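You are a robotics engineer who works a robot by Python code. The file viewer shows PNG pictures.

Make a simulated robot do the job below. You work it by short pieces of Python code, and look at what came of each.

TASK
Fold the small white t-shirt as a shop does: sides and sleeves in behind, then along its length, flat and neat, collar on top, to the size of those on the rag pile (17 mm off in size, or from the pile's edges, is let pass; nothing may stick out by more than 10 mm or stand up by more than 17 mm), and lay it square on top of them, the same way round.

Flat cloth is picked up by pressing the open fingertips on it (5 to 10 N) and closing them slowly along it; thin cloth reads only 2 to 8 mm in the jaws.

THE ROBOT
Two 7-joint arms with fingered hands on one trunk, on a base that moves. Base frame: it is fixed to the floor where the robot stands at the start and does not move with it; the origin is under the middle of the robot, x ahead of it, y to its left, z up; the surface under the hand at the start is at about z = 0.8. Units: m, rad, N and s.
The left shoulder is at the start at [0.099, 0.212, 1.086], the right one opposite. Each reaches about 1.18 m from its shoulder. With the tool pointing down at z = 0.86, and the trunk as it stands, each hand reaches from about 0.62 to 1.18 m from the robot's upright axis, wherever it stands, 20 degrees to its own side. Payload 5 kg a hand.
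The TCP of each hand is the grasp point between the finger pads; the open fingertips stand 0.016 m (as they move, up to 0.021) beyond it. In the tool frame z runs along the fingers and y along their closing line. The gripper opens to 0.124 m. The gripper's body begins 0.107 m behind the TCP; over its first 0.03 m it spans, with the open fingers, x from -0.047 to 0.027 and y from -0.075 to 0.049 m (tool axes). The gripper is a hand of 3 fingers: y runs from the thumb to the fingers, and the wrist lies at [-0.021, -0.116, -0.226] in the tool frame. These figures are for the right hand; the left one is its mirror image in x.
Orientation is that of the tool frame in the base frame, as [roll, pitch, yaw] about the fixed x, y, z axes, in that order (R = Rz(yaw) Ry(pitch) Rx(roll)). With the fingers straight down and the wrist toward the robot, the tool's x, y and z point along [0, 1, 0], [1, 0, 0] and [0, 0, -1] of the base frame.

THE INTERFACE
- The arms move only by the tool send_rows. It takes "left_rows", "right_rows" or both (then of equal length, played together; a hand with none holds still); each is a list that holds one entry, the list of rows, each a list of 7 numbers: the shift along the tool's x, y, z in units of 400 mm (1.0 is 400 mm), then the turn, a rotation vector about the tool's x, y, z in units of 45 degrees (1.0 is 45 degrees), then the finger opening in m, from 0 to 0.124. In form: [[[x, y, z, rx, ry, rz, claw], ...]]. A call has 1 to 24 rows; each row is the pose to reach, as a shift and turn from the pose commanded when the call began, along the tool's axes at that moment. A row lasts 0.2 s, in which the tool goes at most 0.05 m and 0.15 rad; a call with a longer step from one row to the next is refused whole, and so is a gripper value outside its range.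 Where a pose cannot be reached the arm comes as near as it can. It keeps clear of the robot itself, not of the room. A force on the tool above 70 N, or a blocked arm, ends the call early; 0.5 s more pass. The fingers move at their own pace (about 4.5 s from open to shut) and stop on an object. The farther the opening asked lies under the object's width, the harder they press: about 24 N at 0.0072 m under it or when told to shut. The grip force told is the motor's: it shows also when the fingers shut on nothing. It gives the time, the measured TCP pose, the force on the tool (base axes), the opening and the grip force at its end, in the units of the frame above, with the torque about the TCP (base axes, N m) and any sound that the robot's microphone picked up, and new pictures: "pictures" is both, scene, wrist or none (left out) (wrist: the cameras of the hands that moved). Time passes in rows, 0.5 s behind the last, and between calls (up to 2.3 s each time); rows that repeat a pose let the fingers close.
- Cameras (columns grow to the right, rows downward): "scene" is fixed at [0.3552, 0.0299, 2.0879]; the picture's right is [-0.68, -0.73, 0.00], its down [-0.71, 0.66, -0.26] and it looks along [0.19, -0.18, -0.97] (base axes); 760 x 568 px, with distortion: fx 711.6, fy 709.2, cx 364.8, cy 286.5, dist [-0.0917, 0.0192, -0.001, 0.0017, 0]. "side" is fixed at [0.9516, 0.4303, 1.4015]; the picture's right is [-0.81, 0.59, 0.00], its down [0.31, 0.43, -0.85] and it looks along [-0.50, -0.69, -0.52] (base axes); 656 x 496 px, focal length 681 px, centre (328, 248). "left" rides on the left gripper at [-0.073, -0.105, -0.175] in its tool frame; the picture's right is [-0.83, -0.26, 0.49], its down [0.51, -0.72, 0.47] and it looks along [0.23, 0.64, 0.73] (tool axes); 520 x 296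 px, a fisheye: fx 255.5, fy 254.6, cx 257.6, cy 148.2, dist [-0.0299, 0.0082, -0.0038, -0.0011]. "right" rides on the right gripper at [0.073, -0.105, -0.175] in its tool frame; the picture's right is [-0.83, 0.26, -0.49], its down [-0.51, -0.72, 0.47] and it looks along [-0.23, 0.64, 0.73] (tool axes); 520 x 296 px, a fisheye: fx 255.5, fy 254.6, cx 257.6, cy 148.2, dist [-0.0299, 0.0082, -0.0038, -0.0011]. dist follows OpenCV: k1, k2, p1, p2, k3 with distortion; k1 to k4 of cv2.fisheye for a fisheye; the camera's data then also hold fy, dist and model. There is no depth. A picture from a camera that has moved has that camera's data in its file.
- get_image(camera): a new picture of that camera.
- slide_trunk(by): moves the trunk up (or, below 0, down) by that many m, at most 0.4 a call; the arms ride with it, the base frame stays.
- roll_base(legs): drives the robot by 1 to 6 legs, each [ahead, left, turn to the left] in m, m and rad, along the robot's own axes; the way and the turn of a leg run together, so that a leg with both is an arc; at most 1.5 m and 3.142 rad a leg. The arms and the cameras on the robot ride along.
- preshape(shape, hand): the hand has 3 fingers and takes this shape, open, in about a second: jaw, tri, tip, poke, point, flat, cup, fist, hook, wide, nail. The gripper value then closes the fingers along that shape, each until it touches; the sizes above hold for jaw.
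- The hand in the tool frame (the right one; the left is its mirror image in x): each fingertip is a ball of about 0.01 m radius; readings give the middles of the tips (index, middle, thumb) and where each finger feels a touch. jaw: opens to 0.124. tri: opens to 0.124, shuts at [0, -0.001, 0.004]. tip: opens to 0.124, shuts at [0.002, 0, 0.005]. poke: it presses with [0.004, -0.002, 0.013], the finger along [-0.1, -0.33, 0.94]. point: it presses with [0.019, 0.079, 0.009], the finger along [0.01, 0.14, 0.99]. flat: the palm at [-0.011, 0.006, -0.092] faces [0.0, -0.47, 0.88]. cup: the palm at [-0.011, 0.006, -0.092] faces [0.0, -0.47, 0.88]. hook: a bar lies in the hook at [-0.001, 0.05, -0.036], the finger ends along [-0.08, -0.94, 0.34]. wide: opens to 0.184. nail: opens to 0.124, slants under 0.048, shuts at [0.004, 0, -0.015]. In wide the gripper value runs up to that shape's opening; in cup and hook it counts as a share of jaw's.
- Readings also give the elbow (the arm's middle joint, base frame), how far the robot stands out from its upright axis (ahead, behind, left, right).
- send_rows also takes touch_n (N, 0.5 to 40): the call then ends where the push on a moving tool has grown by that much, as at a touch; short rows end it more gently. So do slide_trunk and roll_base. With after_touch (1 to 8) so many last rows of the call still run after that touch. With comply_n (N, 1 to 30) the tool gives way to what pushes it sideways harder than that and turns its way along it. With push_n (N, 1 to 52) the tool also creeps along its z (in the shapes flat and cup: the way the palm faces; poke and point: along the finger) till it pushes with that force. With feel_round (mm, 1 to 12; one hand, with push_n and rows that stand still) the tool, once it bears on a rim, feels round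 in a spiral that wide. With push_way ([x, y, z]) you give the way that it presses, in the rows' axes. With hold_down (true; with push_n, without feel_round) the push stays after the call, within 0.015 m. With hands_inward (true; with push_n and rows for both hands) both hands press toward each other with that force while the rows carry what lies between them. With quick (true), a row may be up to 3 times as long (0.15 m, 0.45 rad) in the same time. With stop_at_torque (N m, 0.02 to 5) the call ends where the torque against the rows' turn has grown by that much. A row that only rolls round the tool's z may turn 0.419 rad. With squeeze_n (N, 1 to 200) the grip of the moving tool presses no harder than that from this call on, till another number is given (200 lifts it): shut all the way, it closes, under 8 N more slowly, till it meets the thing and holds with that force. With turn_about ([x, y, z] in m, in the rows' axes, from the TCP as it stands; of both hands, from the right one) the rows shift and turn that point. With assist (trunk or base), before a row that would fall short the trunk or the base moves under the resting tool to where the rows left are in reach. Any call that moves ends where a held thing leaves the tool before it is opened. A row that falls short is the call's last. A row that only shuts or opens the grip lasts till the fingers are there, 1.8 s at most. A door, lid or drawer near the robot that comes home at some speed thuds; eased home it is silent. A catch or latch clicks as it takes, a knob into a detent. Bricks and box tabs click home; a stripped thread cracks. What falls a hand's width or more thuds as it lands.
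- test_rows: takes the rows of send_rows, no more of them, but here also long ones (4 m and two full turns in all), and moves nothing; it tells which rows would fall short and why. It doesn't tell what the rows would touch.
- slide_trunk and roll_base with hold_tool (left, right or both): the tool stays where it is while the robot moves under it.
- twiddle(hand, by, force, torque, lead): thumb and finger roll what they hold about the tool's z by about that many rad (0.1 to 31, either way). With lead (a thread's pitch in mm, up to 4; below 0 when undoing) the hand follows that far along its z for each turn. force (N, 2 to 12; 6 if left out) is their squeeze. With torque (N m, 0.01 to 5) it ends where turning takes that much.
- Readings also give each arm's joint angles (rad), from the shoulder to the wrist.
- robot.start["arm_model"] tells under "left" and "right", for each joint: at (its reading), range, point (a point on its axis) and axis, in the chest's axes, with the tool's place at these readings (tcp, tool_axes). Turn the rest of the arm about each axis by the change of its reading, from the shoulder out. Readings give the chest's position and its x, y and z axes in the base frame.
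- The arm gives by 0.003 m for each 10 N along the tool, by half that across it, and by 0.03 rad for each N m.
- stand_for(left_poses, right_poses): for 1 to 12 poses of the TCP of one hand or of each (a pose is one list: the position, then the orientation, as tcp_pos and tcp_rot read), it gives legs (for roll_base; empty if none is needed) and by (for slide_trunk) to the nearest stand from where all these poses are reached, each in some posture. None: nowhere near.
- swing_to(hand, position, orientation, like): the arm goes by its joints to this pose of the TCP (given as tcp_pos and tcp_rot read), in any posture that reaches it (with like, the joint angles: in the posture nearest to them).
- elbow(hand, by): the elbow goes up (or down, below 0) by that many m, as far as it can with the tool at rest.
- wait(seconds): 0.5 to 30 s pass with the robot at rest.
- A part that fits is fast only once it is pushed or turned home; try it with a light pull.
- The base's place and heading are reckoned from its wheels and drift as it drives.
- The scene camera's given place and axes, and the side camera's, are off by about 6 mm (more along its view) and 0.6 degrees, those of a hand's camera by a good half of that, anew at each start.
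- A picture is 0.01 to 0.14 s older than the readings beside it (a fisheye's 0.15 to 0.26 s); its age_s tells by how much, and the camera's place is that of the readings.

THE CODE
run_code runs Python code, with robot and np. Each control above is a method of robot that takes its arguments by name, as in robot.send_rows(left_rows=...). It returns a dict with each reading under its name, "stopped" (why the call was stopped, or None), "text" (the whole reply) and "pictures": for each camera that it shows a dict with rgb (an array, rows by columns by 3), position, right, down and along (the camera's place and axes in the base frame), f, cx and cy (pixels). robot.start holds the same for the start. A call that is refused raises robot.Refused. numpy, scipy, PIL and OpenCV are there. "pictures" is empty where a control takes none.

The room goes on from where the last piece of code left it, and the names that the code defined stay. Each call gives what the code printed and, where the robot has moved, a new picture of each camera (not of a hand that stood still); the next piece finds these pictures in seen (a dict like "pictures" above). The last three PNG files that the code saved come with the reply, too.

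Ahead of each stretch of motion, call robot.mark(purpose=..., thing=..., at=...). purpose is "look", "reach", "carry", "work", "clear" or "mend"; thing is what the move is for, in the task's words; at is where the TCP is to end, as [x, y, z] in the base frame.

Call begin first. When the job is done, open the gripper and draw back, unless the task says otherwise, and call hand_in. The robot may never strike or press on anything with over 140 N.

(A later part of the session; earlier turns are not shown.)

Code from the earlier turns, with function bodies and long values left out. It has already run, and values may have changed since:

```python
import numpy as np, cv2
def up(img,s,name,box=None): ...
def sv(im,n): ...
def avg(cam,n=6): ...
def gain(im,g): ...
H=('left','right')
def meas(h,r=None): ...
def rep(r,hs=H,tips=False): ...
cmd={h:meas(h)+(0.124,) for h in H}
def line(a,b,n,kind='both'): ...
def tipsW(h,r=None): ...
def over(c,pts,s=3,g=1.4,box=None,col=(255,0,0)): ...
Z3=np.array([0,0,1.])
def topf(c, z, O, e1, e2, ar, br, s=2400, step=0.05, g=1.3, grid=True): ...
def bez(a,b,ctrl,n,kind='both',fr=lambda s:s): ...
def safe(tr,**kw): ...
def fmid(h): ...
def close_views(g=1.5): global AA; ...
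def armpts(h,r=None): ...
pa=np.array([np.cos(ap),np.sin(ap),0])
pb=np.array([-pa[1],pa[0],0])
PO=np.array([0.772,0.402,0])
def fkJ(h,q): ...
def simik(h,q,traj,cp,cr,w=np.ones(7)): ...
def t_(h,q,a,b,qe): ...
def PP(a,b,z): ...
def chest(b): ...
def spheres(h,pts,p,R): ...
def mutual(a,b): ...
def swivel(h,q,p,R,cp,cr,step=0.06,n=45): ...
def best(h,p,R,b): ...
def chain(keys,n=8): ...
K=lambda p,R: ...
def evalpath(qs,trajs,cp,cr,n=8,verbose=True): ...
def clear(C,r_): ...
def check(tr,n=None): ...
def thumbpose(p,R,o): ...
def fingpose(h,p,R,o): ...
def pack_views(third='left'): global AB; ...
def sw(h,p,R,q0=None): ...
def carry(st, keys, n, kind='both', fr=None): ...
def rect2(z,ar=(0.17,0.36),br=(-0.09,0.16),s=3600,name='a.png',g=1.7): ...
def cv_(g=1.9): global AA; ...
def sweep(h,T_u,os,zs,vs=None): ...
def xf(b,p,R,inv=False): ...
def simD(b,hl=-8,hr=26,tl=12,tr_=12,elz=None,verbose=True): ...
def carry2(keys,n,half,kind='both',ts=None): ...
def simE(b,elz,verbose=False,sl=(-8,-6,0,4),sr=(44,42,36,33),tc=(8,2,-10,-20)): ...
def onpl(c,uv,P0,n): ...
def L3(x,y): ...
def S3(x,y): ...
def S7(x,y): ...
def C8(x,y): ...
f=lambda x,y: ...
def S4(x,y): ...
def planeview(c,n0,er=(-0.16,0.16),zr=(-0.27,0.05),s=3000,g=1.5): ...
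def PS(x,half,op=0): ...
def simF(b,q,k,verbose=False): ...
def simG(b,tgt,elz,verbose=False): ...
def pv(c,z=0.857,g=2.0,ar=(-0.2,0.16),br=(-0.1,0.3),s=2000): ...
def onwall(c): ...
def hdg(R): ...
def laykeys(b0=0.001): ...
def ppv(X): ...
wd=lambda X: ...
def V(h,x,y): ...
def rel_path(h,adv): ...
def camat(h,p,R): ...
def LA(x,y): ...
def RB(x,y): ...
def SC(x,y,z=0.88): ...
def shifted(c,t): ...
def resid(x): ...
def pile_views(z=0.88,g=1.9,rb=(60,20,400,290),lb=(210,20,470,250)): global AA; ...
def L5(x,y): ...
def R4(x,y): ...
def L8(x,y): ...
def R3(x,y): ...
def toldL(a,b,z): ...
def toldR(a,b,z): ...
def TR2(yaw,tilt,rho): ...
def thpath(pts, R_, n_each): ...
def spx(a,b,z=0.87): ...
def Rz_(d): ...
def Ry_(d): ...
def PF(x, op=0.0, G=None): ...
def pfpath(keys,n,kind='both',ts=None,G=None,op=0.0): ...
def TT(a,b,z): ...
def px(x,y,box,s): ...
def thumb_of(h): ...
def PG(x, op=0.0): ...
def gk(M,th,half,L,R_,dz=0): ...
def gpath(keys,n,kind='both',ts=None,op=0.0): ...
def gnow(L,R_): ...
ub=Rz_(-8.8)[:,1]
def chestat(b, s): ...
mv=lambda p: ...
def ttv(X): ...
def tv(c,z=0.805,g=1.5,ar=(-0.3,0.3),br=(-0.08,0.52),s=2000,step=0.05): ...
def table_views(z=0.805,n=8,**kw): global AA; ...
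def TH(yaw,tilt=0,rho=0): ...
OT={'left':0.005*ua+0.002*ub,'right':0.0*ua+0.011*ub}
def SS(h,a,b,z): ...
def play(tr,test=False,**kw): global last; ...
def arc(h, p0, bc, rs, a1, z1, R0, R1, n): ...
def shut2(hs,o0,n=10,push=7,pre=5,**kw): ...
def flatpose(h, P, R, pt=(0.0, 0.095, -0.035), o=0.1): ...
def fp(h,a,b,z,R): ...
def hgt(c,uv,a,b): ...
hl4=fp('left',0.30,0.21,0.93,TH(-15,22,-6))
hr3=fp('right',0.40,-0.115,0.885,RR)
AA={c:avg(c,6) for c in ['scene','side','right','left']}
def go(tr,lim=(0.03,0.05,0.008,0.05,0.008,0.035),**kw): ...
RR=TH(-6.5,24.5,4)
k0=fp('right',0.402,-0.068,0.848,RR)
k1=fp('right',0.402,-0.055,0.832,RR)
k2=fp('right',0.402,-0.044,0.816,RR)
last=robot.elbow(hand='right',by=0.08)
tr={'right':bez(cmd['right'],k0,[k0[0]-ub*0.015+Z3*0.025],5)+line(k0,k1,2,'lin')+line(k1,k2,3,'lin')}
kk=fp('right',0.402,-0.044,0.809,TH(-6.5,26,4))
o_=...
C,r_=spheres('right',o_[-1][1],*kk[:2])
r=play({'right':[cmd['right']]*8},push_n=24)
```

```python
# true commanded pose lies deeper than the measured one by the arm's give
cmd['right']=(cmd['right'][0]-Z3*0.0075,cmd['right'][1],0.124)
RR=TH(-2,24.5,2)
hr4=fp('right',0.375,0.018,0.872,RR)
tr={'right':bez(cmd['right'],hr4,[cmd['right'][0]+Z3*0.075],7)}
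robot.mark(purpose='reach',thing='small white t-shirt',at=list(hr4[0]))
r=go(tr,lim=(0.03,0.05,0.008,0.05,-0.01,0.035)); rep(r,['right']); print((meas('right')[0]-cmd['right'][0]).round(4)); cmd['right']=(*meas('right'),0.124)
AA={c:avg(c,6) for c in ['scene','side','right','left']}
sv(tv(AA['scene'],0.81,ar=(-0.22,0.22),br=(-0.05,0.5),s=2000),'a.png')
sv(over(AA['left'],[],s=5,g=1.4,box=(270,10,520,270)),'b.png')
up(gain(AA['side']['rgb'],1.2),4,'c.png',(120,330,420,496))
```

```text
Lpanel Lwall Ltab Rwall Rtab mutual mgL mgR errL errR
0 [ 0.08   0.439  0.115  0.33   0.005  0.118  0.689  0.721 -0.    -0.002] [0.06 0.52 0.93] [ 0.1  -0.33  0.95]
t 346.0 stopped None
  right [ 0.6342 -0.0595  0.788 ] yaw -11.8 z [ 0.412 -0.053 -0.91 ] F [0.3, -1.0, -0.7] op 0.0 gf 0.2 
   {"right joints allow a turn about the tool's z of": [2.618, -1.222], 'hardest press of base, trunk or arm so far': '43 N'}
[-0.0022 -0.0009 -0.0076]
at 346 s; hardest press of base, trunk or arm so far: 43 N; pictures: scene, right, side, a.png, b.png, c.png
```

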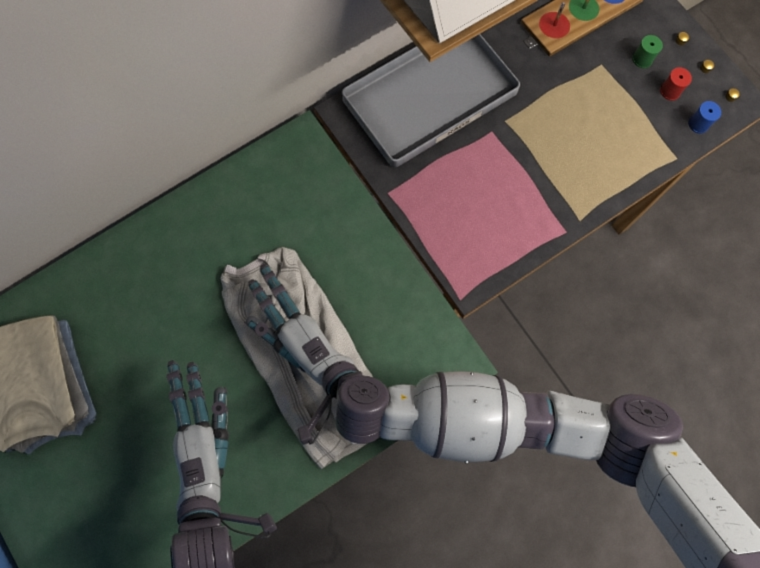

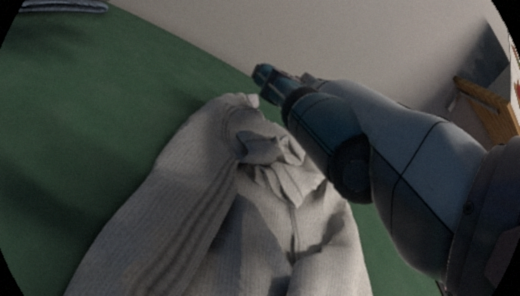

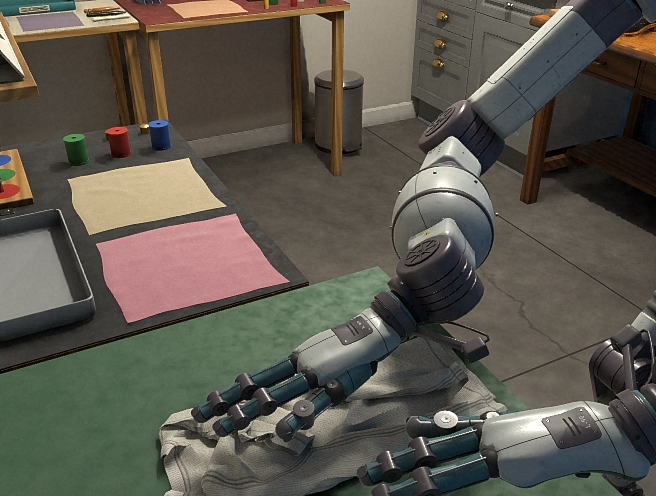

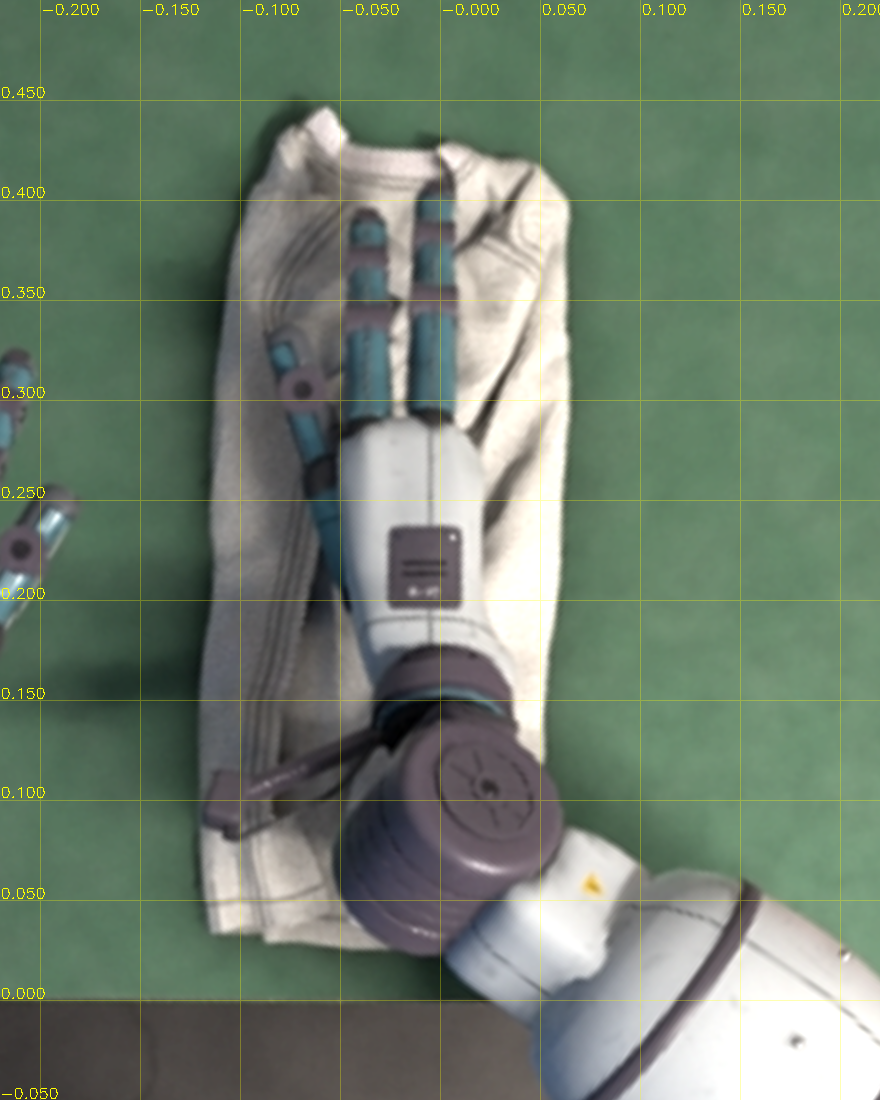

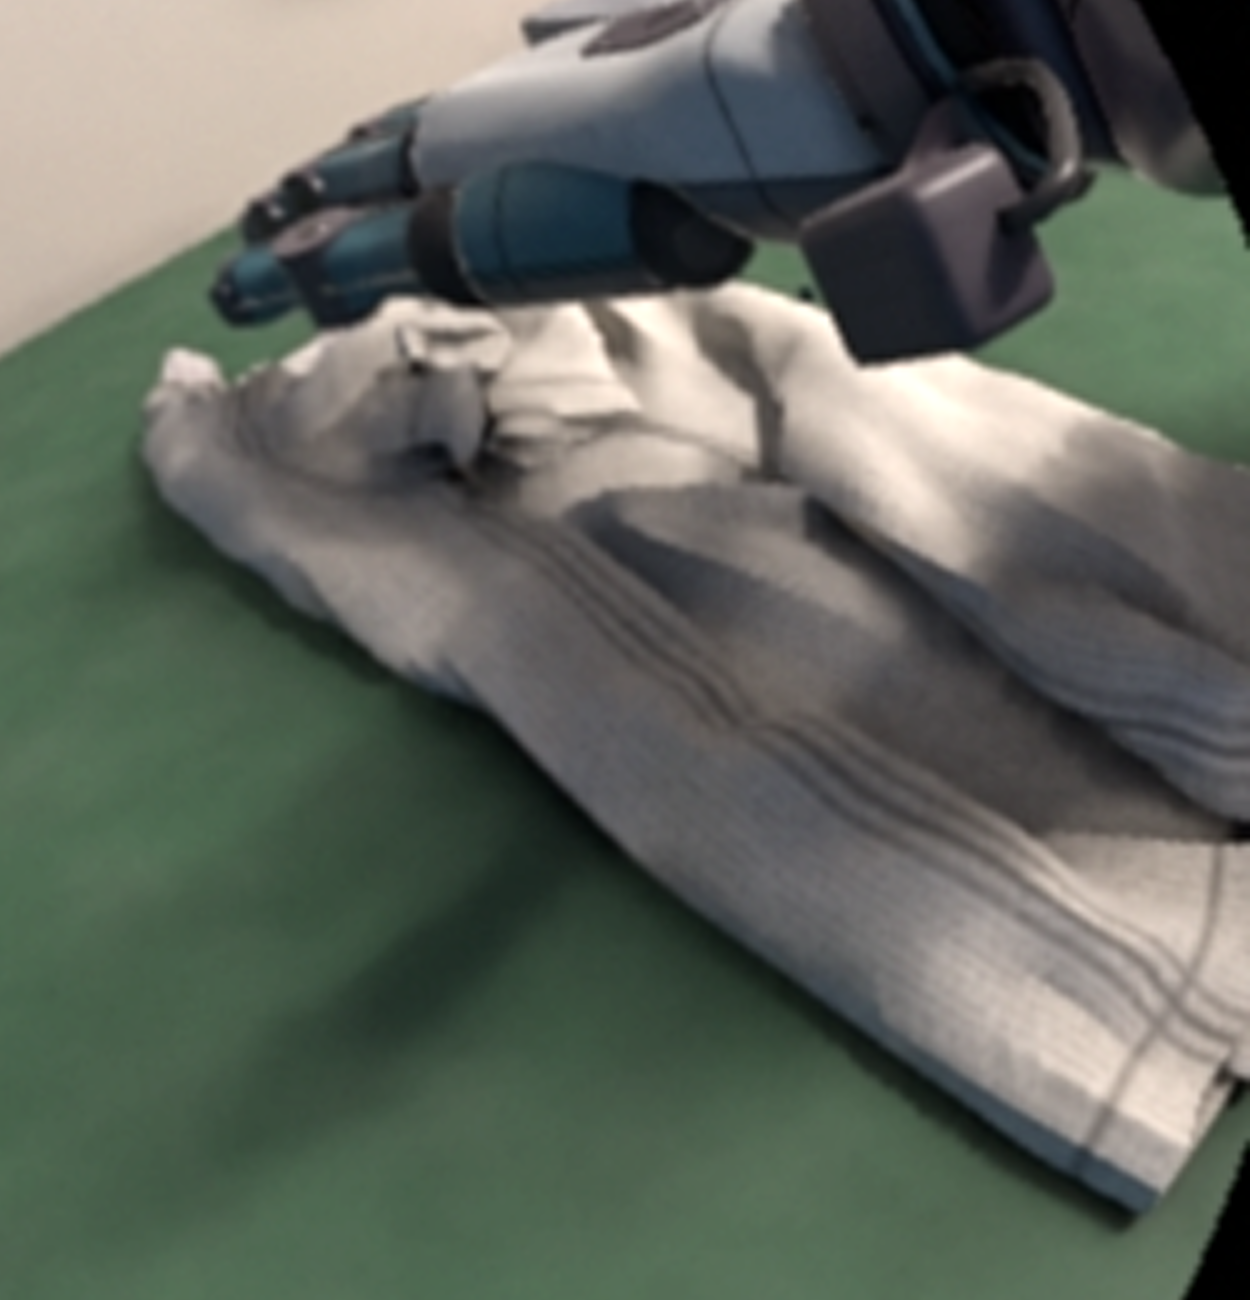

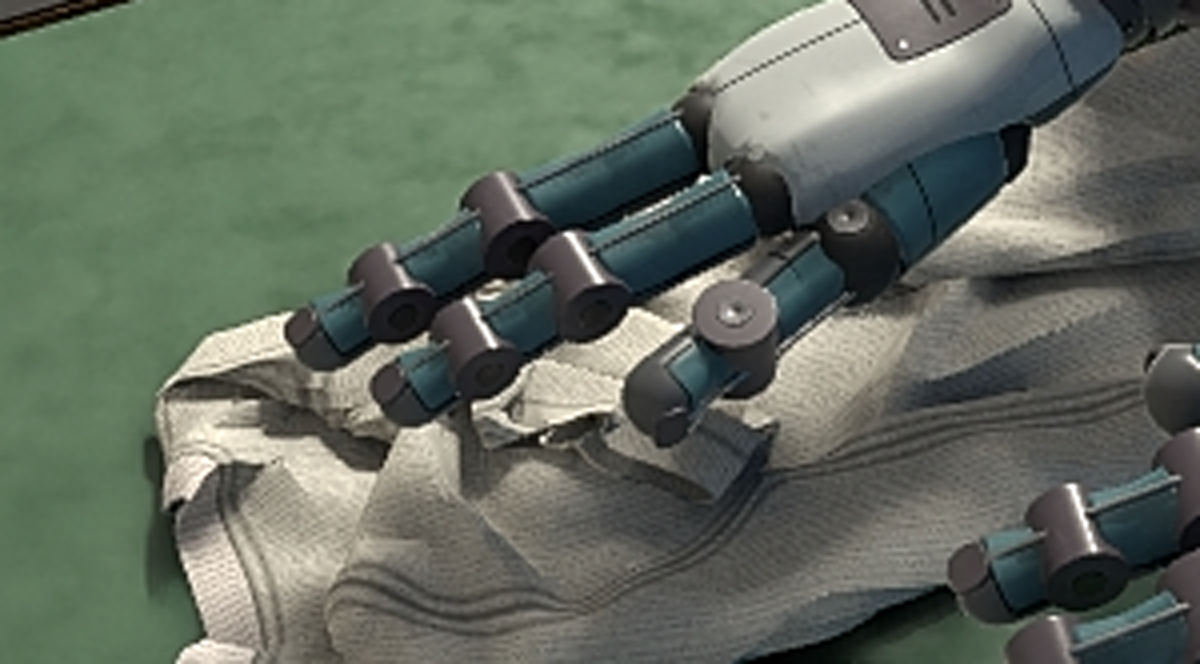

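```python
k2=fp('right',0.385,0.018,0.819,RR)
robot.mark(purpose='work',thing='small white t-shirt',at=list(k2[0]))
r=go({'right':line(cmd['right'],k2,5)},lim=(0.03,0.05,0.008,0.05,0.0,0.035)); rep(r,['right'])
r=play({'right':[cmd['right']]*8},push_n=24); rep(r,['right'],True); print([ttv(x+OT['right']) for x in tipsW('right')], r['right_torque'],r['right_elbow'])
cmd['right']=(cmd['right'][0]-Z3*0.014,cmd['right'][1],0.124)
RR=TH(-8,25,3)
hr5=fp('right',0.205,-0.035,0.875,RR)
tr={'right':bez(cmd['right'],hr5,[cmd['right'][0]+Z3*0.085],9)}
robot.mark(purpose='reach',thing='small white t-shirt',at=list(hr5[0]))
r=go(tr,lim=(0.03,0.05,0.008,0.05,-0.015,0.035)); rep(r,['right']); print((meas('right')[0]-cmd['right'][0]).round(4)); cmd['right']=(*meas('right'),0.124)
AA={c:avg(c,6) for c in ['scene','side','right','left']}
sv(tv(AA['scene'],0.81,ar=(-0.22,0.22),br=(-0.05,0.5),s=2000),'a.png')
sv(over(AA['left'],[],s=5,g=1.4,box=(270,10,520,270)),'b.png')
up(gain(AA['side']['rgb'],1.2),4,'c.png',(120,330,420,496))
```

```text
Lpanel Lwall Ltab Rwall Rtab mutual mgL mgR errL errR
0 [ 0.079  0.439  0.115  0.348  0.012  0.122  0.684  0.687 -0.    -0.   ] [0.06 0.52 0.93] [ 0.09 -0.32  0.93]
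t 347.5 stopped None
  right [ 0.646  -0.0599  0.7427] yaw -11.5 z [ 0.417 -0.044 -0.908] F [0.1, -0.6, -0.5] op 0.0 gf 0.1 
   {"right joints allow a turn about the tool's z of": [2.618, -1.396], 'hardest press of base, trunk or arm so far': '43 N'}
t 349.6 stopped None
  right [ 0.6468 -0.0569  0.7283] yaw -12.3 z [ 0.445 -0.033 -0.895] F [6.0, -3.6, 24.7] op 0.0 gf 0.1 [[0.0159, 0.1204, -0.0311], [-0.0157, 0.1328, -0.0257], [0.0495, 0.07, -0.0582]]
   {'left_mean force': [0.46, 0.42, 0.28], 'right_mean force': [2.31, -2.22, 13.41], "right joints allow a turn about the tool's z of": [1.571, -4.014], 'hardest press of base, trunk or arm so far': '43 N'}
[array([0.377 , 0.0357, 0.8103]), array([0.3895, 0.0037, 0.8092]), array([0.321 , 0.071 , 0.8142])] [0.47, -0.7, 0.05] [0.0871, -0.3079, 0.9259]
   Lpanel Lwall Ltab Rwall Rtab mutual mgL mgR errL errR
0 [ 0.08   0.439  0.115  0.349 -0.005  0.102  0.691  0.575 -0.    -0.001] [0.06 0.52 0.93] [-0.01 -0.39  0.9 ]
t 352.2 stopped None
  right [ 0.4624 -0.0761  0.7959] yaw -17.9 z [ 0.42  -0.079 -0.904] F [0.7, -1.1, -0.7] op 0.0 gf 0.0 
   {"right joints allow a turn about the tool's z of": [2.094, -1.92], 'hardest press of base, trunk or arm so far': '43 N'}
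[-0.0018 -0.0026 -0.0019]
at 352 s; hardest press of base, trunk or arm so far: 43 N; pictures: scene, right, side, a.png, b.png, c.png
```

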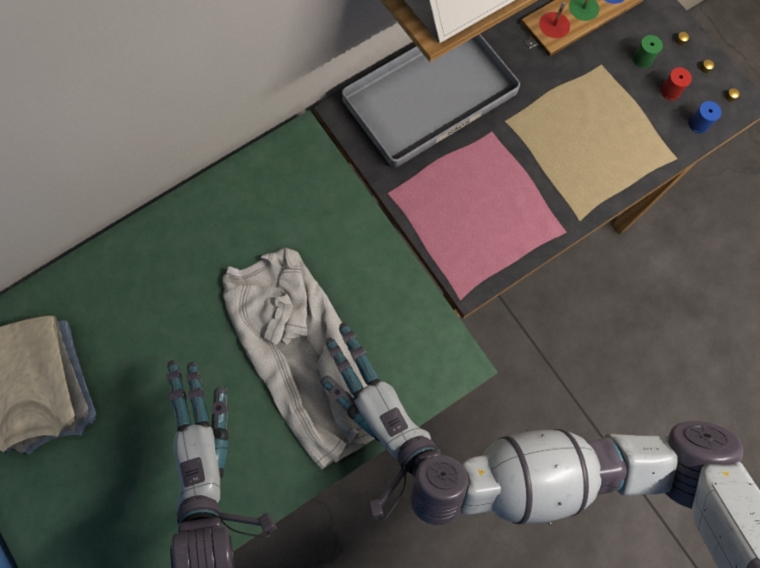

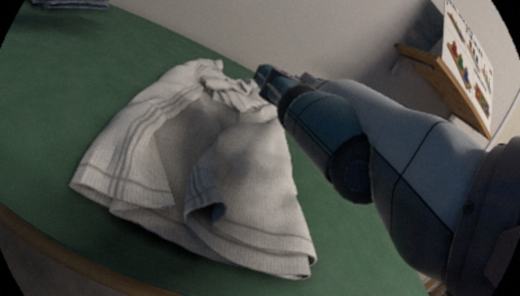

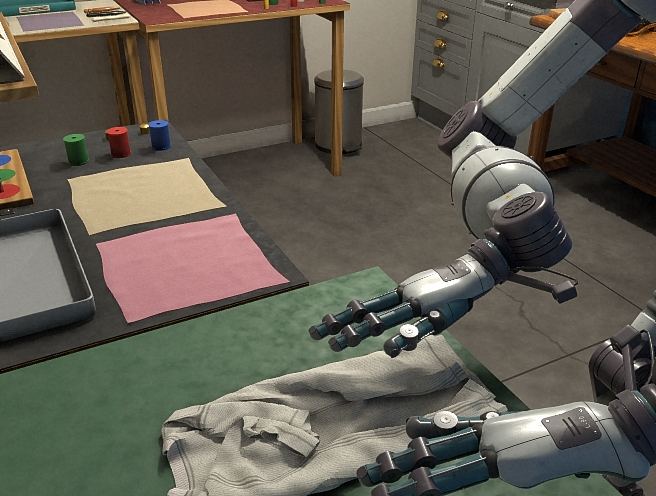

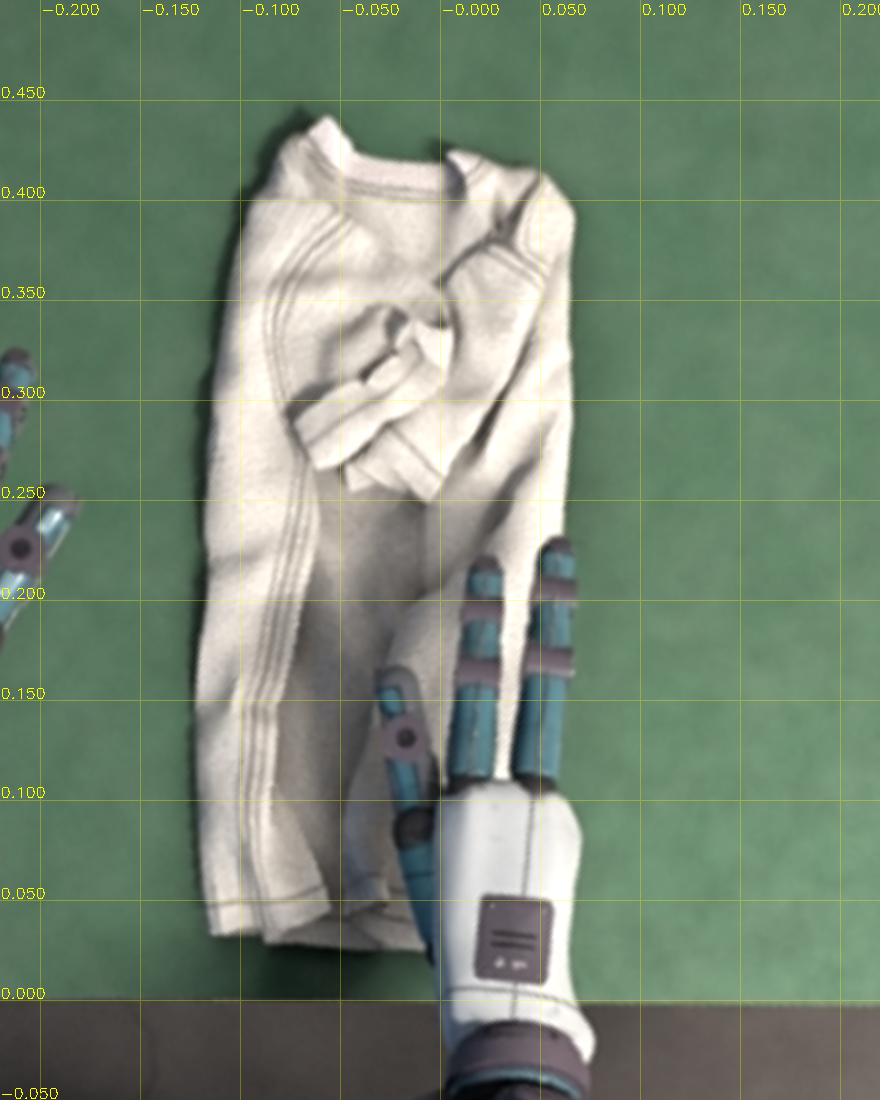

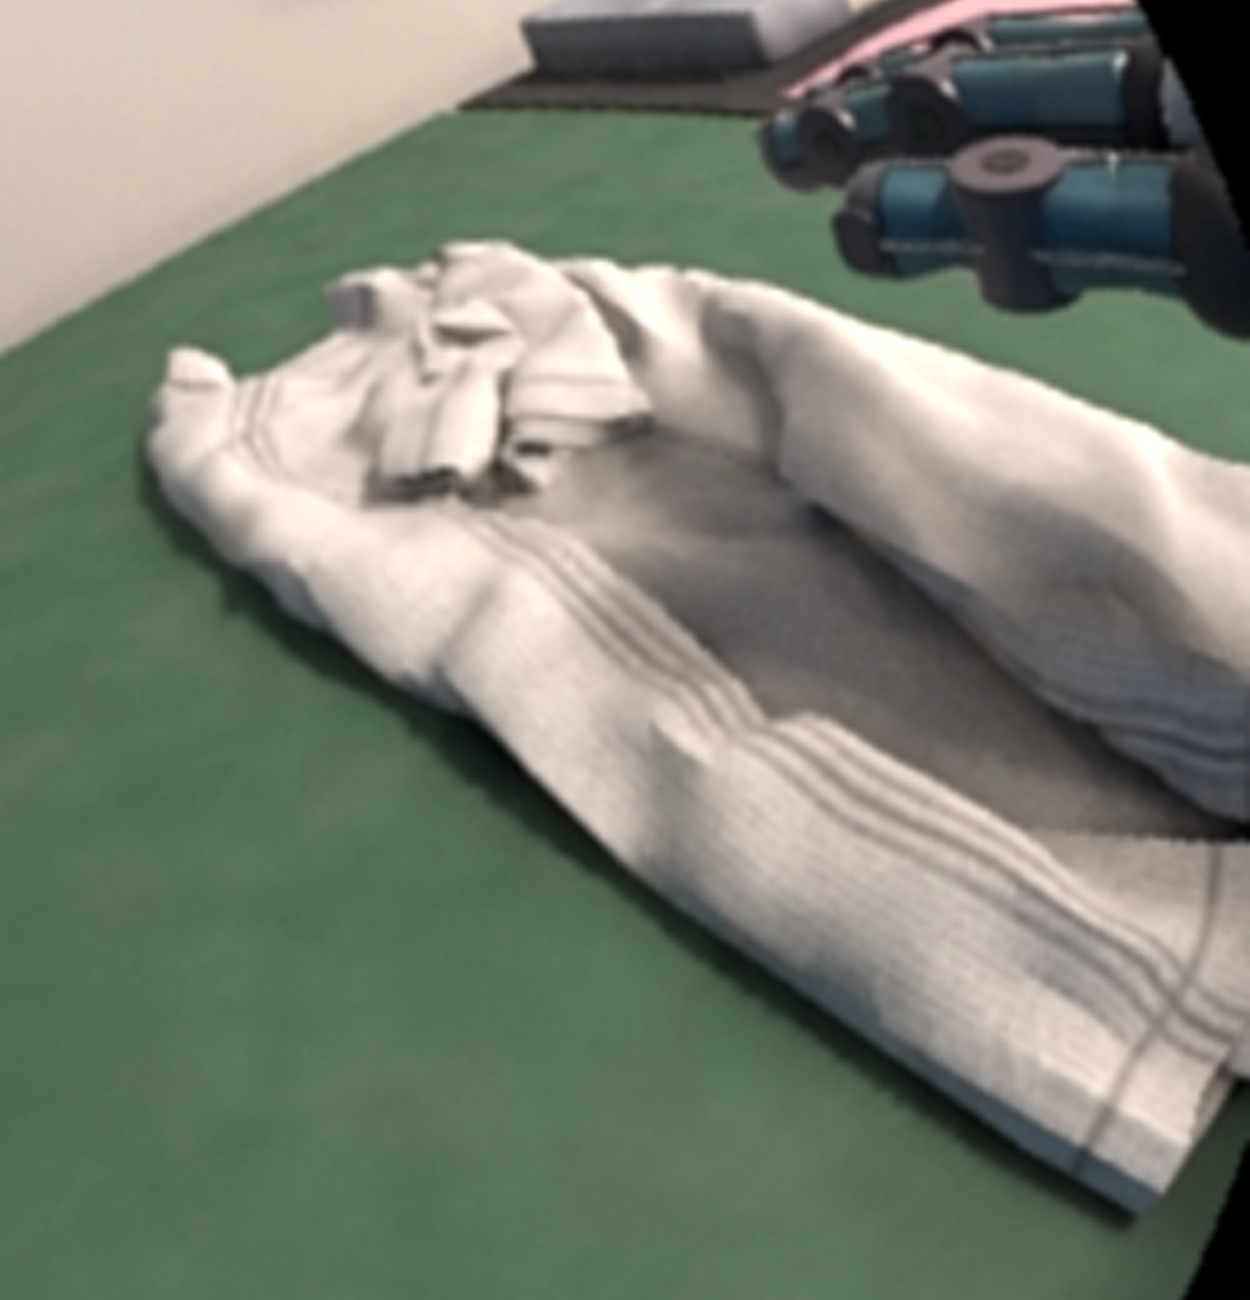

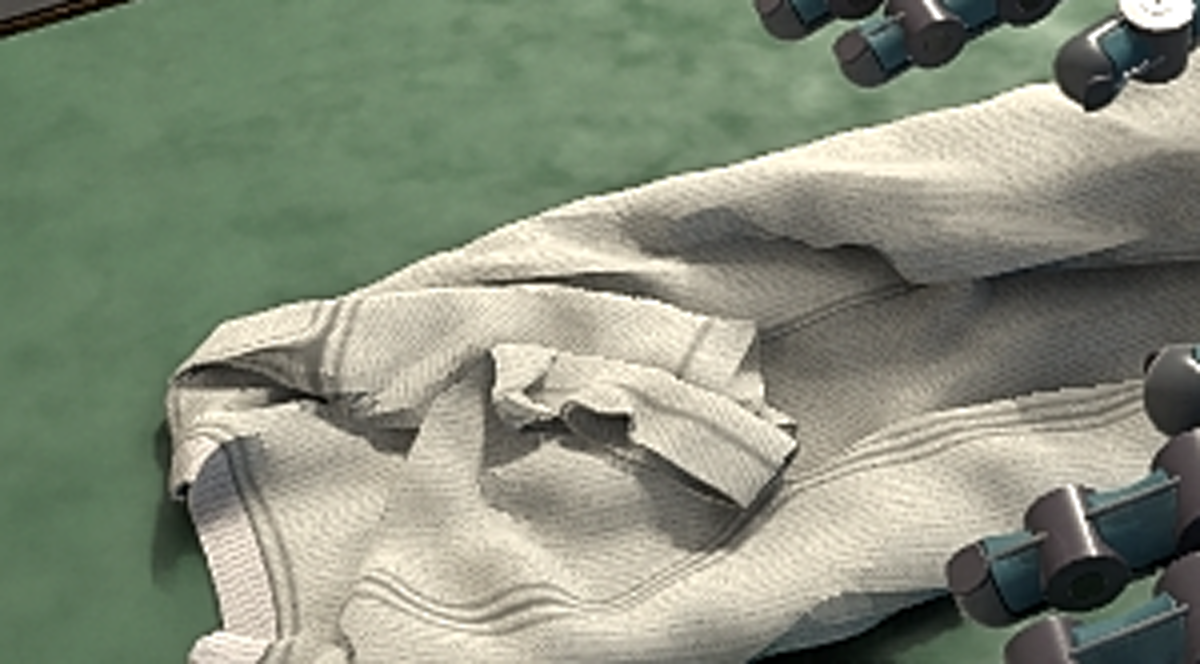

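```python
def unpress(h,n=3,dz=0.04,give=0.014):
    cmd[h]=(cmd[h][0]-Z3*give,cmd[h][1],0.124)
    return [(cmd[h][0]+Z3*dz*i/n,cmd[h][1],0.124) for i in range(1,n+1)]
RR=TH(-7,25,3)
k0=fp('right',0.212,-0.043,0.842,RR); k2=fp('right',0.212,-0.033,0.815,RR)
robot.mark(purpose='work',thing='small white t-shirt',at=list(k2[0]))
r=go({'right':line(cmd['right'],k0,3,'lin')+line(k0,k2,4,'out')},lim=(0.03,0.05,0.008,0.05,0.0,0.035))
r=play({'right':[cmd['right']]*8},push_n=24); rep(r,['right'],True); print([ttv(x+OT['right']) for x in tipsW('right')], r['right_torque'])
RR=TH(-8,24,5)
u=unpress('right'); k0=fp('right',0.19,-0.005,0.842,RR); k1=fp('right',0.19,0.018,0.828,RR); k2=fp('right',0.19,0.03,0.816,RR)
tr=u+line(u[-1],k0,3,'lin')+line(k0,k1,3,'lin')+line(k1,k2,3,'out')
robot.mark(purpose='work',thing='small white t-shirt',at=list(k2[0]))
r=go({'right':tr},lim=(0.03,0.05,0.008,0.05,-0.015,0.035)); print((meas('right')[0]-cmd['right'][0]).round(4))
r=play({'right':[cmd['right']]*8},push_n=24); rep(r,['right'],True); print([ttv(x+OT['right']) for x in tipsW('right')], r['right_torque'])
u=unpress('right'); hr6=fp('right',0.30,-0.12,0.90,TH(5,20,4))
robot.mark(purpose='clear',thing='small white t-shirt',at=list(hr6[0]))
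r=go({'right':u+bez(u[-1],hr6,[u[-1][0]+Z3*0.045],8)},lim=(0.03,0.05,0.008,0.05,-0.015,0.035)); print((meas('right')[0]-cmd['right'][0]).round(4)); cmd['right']=(*meas('right'),0.124)
AA={c:avg(c,6) for c in ['scene','side','right','left']}
sv(tv(AA['scene'],0.81,ar=(-0.22,0.22),br=(-0.05,0.5),s=2000),'a.png')
sv(over(AA['left'],[],s=5,g=1.4,box=(270,10,520,270)),'b.png')
up(gain(AA['side']['rgb'],1.2),3,'c.png',(120,300,530,496))
```

```text
Lpanel Lwall Ltab Rwall Rtab mutual mgL mgR errL errR
0 [ 0.079  0.439  0.115  0.52   0.006  0.139  0.68   0.584 -0.    -0.   ] [0.06 0.52 0.93] [-0.02 -0.38  0.89]
t 356.1 stopped None
  right [ 0.4718 -0.0711  0.7279] yaw -17.7 z [ 0.451 -0.063 -0.891] F [2.2, -1.7, 23.8] op 0.1191 gf 0.0 [[0.0154, 0.1188, -0.0311], [-0.0153, 0.1336, -0.0267], [0.0526, 0.0696, -0.0581]]
   {'left_mean force': [0.3, 0.52, 0.21], 'right_mean force': [1.15, -1.48, 15.2], "right joints allow a turn about the tool's z of": [2.793, -1.92], 'hardest press of base, trunk or arm so far': '43 N'}
[array([ 0.2044, -0.0147,  0.8101]), array([ 0.2157, -0.0471,  0.8107]), array([0.1532, 0.0288, 0.8146])] [0.03, -0.76, -0.06]
   Lpanel Lwall Ltab Rwall Rtab mutual mgL mgR errL errR
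0 [ 0.08   0.439  0.115  0.52  -0.005  0.116  0.688  0.616 -0.    -0.001] [0.06 0.52 0.93] [-0.02 -0.33  0.87]
[-0.0017 -0.001   0.0004]
t 361.0 stopped None
  right [ 0.4575 -0.003   0.7266] yaw -19.7 z [ 0.449 -0.037 -0.893] F [2.8, -5.7, 23.9] op 0.0 gf 0.0 [[0.0163, 0.1193, -0.0313], [-0.0154, 0.135, -0.0291], [0.0499, 0.069, -0.0579]]
   {'left_mean force': [0.35, 0.41, 0.21], 'right_mean force': [1.56, -3.3, 12.94], "right joints allow a turn about the tool's z of": [2.443, -2.094], 'hardest press of base, trunk or arm so far': '43 N'}
[array([0.1807, 0.0466, 0.8086]), array([0.1912, 0.0127, 0.8102]), array([0.129 , 0.0874, 0.8138])] [-0.05, -1.07, 0.01]
   Lpanel Lwall Ltab Rwall Rtab mutual mgL mgR errL errR
0 [ 0.08   0.439  0.115  0.433 -0.005  0.106  0.689  0.597 -0.    -0.002] [0.06 0.52 0.93] [-0.01 -0.48  0.98]
[-0.002   0.0004 -0.0008]
at 364 s; hardest press of base, trunk or arm so far: 43 N; pictures: scene, right, side, a.png, b.png, c.png
```

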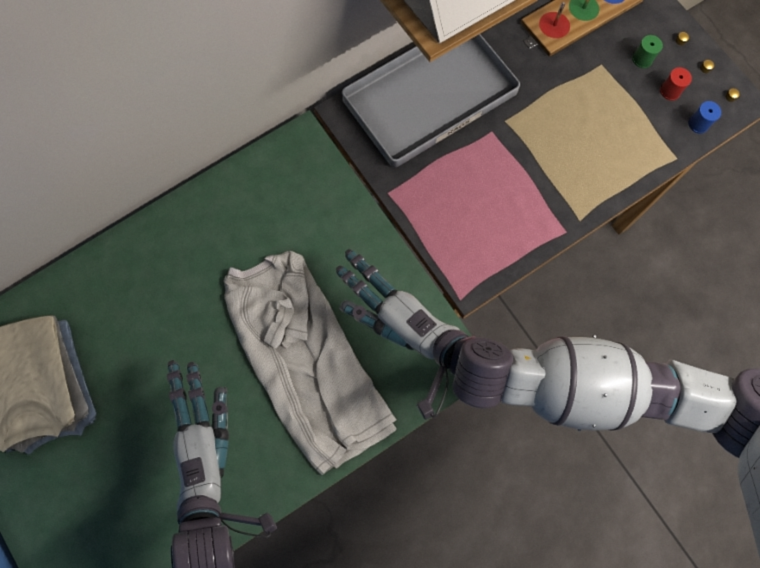

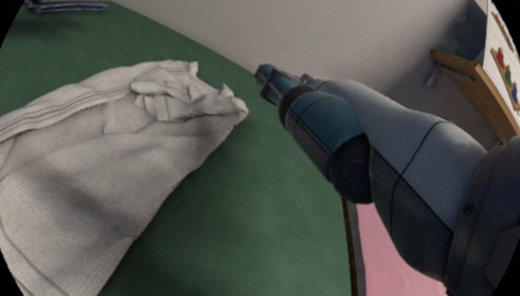

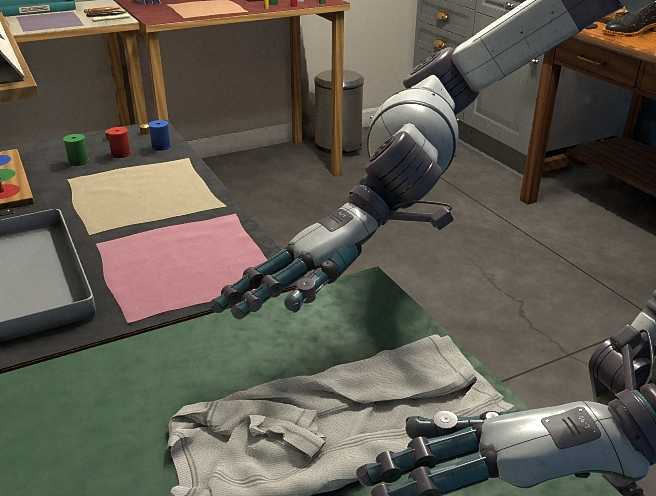

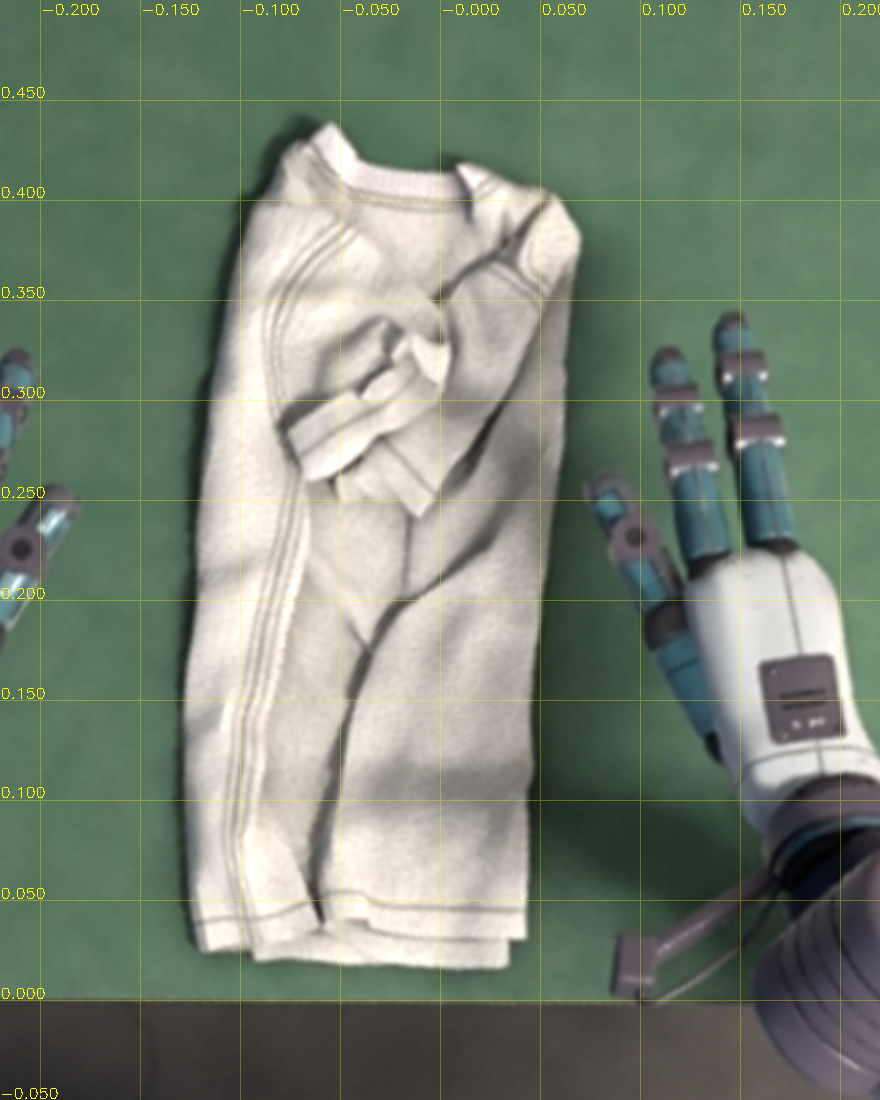

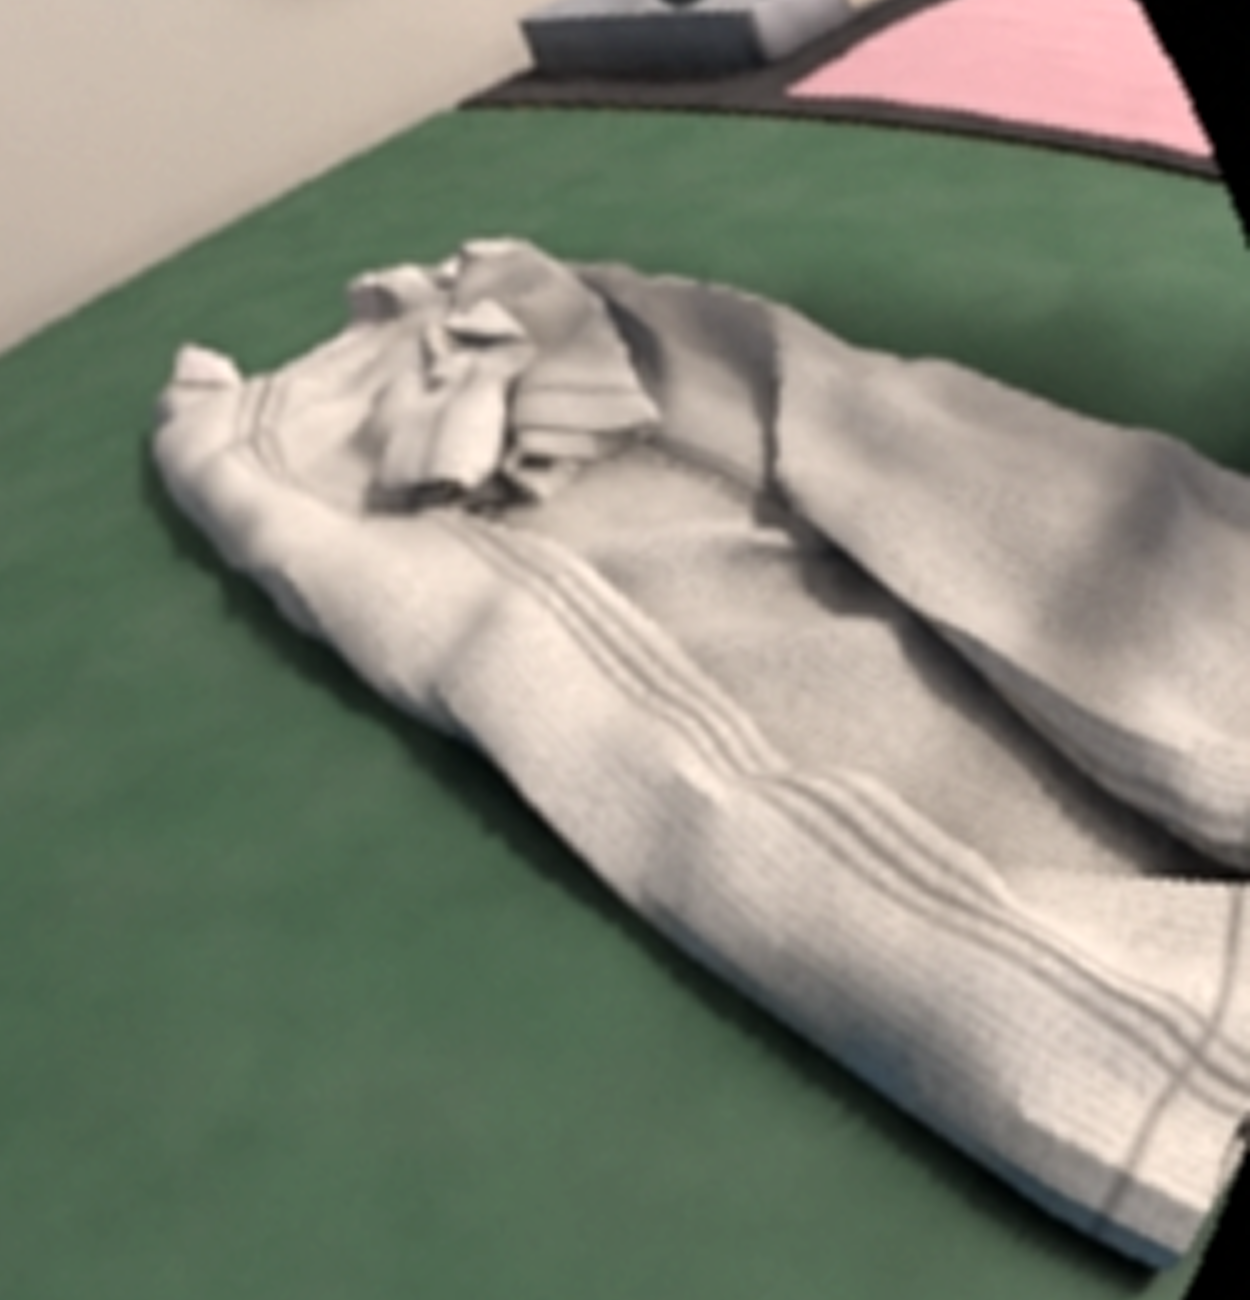

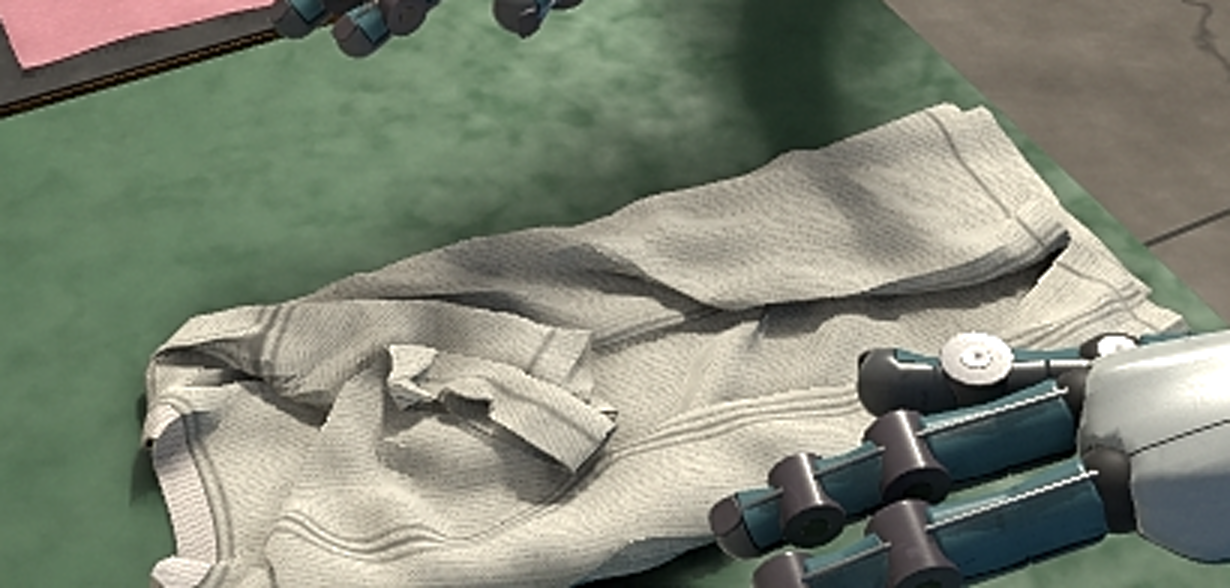

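```python
c0=robot.start['pictures']['scene']
sv(tv(c0,0.803,ar=(-0.40,0.30),br=(-0.05,0.6),s=1500),'a.png')
sv(pv(AA['scene'],0.857) if False else topf(AA['scene'],0.857,PO,-pb,pa,(-0.15,0.15),(-0.05,0.29),s=3000,step=0.02,g=1.8),'b.png')
```

```text
at 364 s; hardest press of base, trunk or arm so far: 43 N; pictures: a.png, b.png
```

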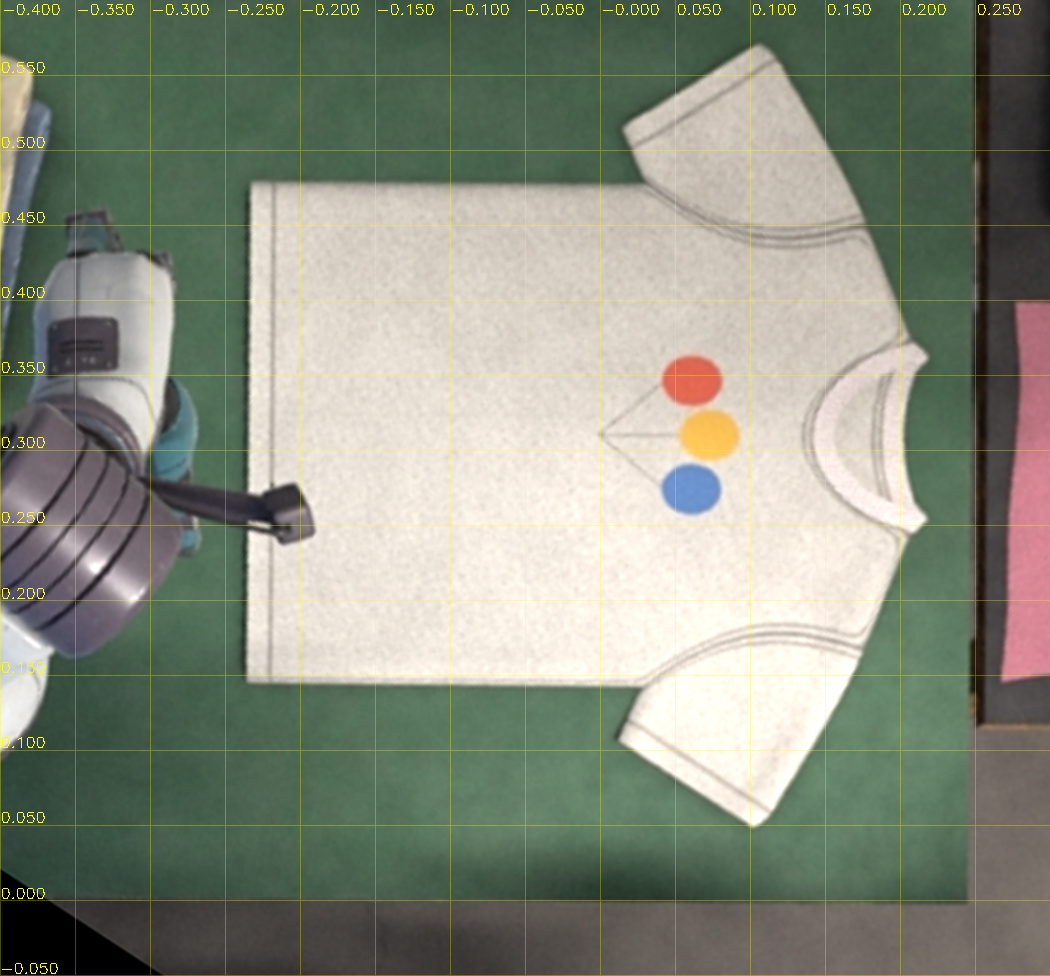

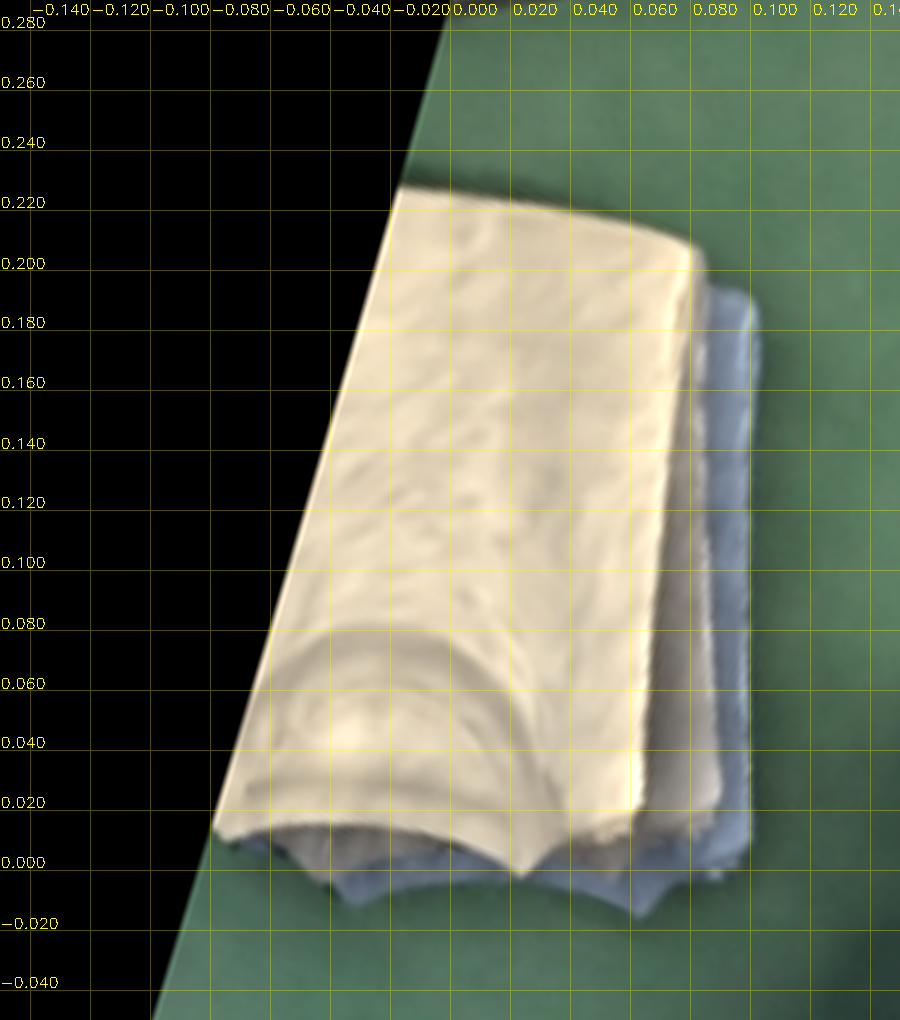

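```python
RLp=TH(-22,0,-7); RRp=TH(10,0,10)
o=0.04
tL=thumbpose(SS('left',0.384,0.080,0.815),RLp,o); tR=thumbpose(SS('right',0.358,-0.050,0.815),RRp,o)
print(ttv(tL[0]+OT['left']),ttv(tR[0]+OT['right']))
hL=(SS('left',0.345,0.135,0.905),TH(-22,6,-7),0.124); hR=(SS('right',0.32,-0.10,0.905),TH(10,6,10),0.124)
tr={'left':line(cmd['left'],hL,8),'right':line(cmd['right'],hR,8)}
tr2={'left':tr['left']+line(hL,tL,8),'right':tr['right']+line(hR,tR,8)}
print(check(tr2,8))
```

```text
[0.4115 0.0693 0.818 ] [ 0.3871 -0.0454  0.818 ]
   Lpanel Lwall Ltab Rwall Rtab mutual mgL mgR errL errR
0 [ 0.084  0.276  0.122  0.293  0.113  0.172  0.709  0.685 -0.001 -0.002] [0.25 0.38 1.01] [ 0.13 -0.44  1.07]
1 [ 0.198  0.199  0.11   0.218  0.108  0.046  0.588  0.68  -0.002 -0.001] [0.3  0.25 1.05] [ 0.2  -0.33  1.07]
[ 0.0841  0.1987  0.1098  0.218   0.1082  0.046   0.5884  0.6804 -0.0015
 -0.0019]
at 364 s; hardest press of base, trunk or arm so far: 43 N; pictures: none, as the robot has not moved
```

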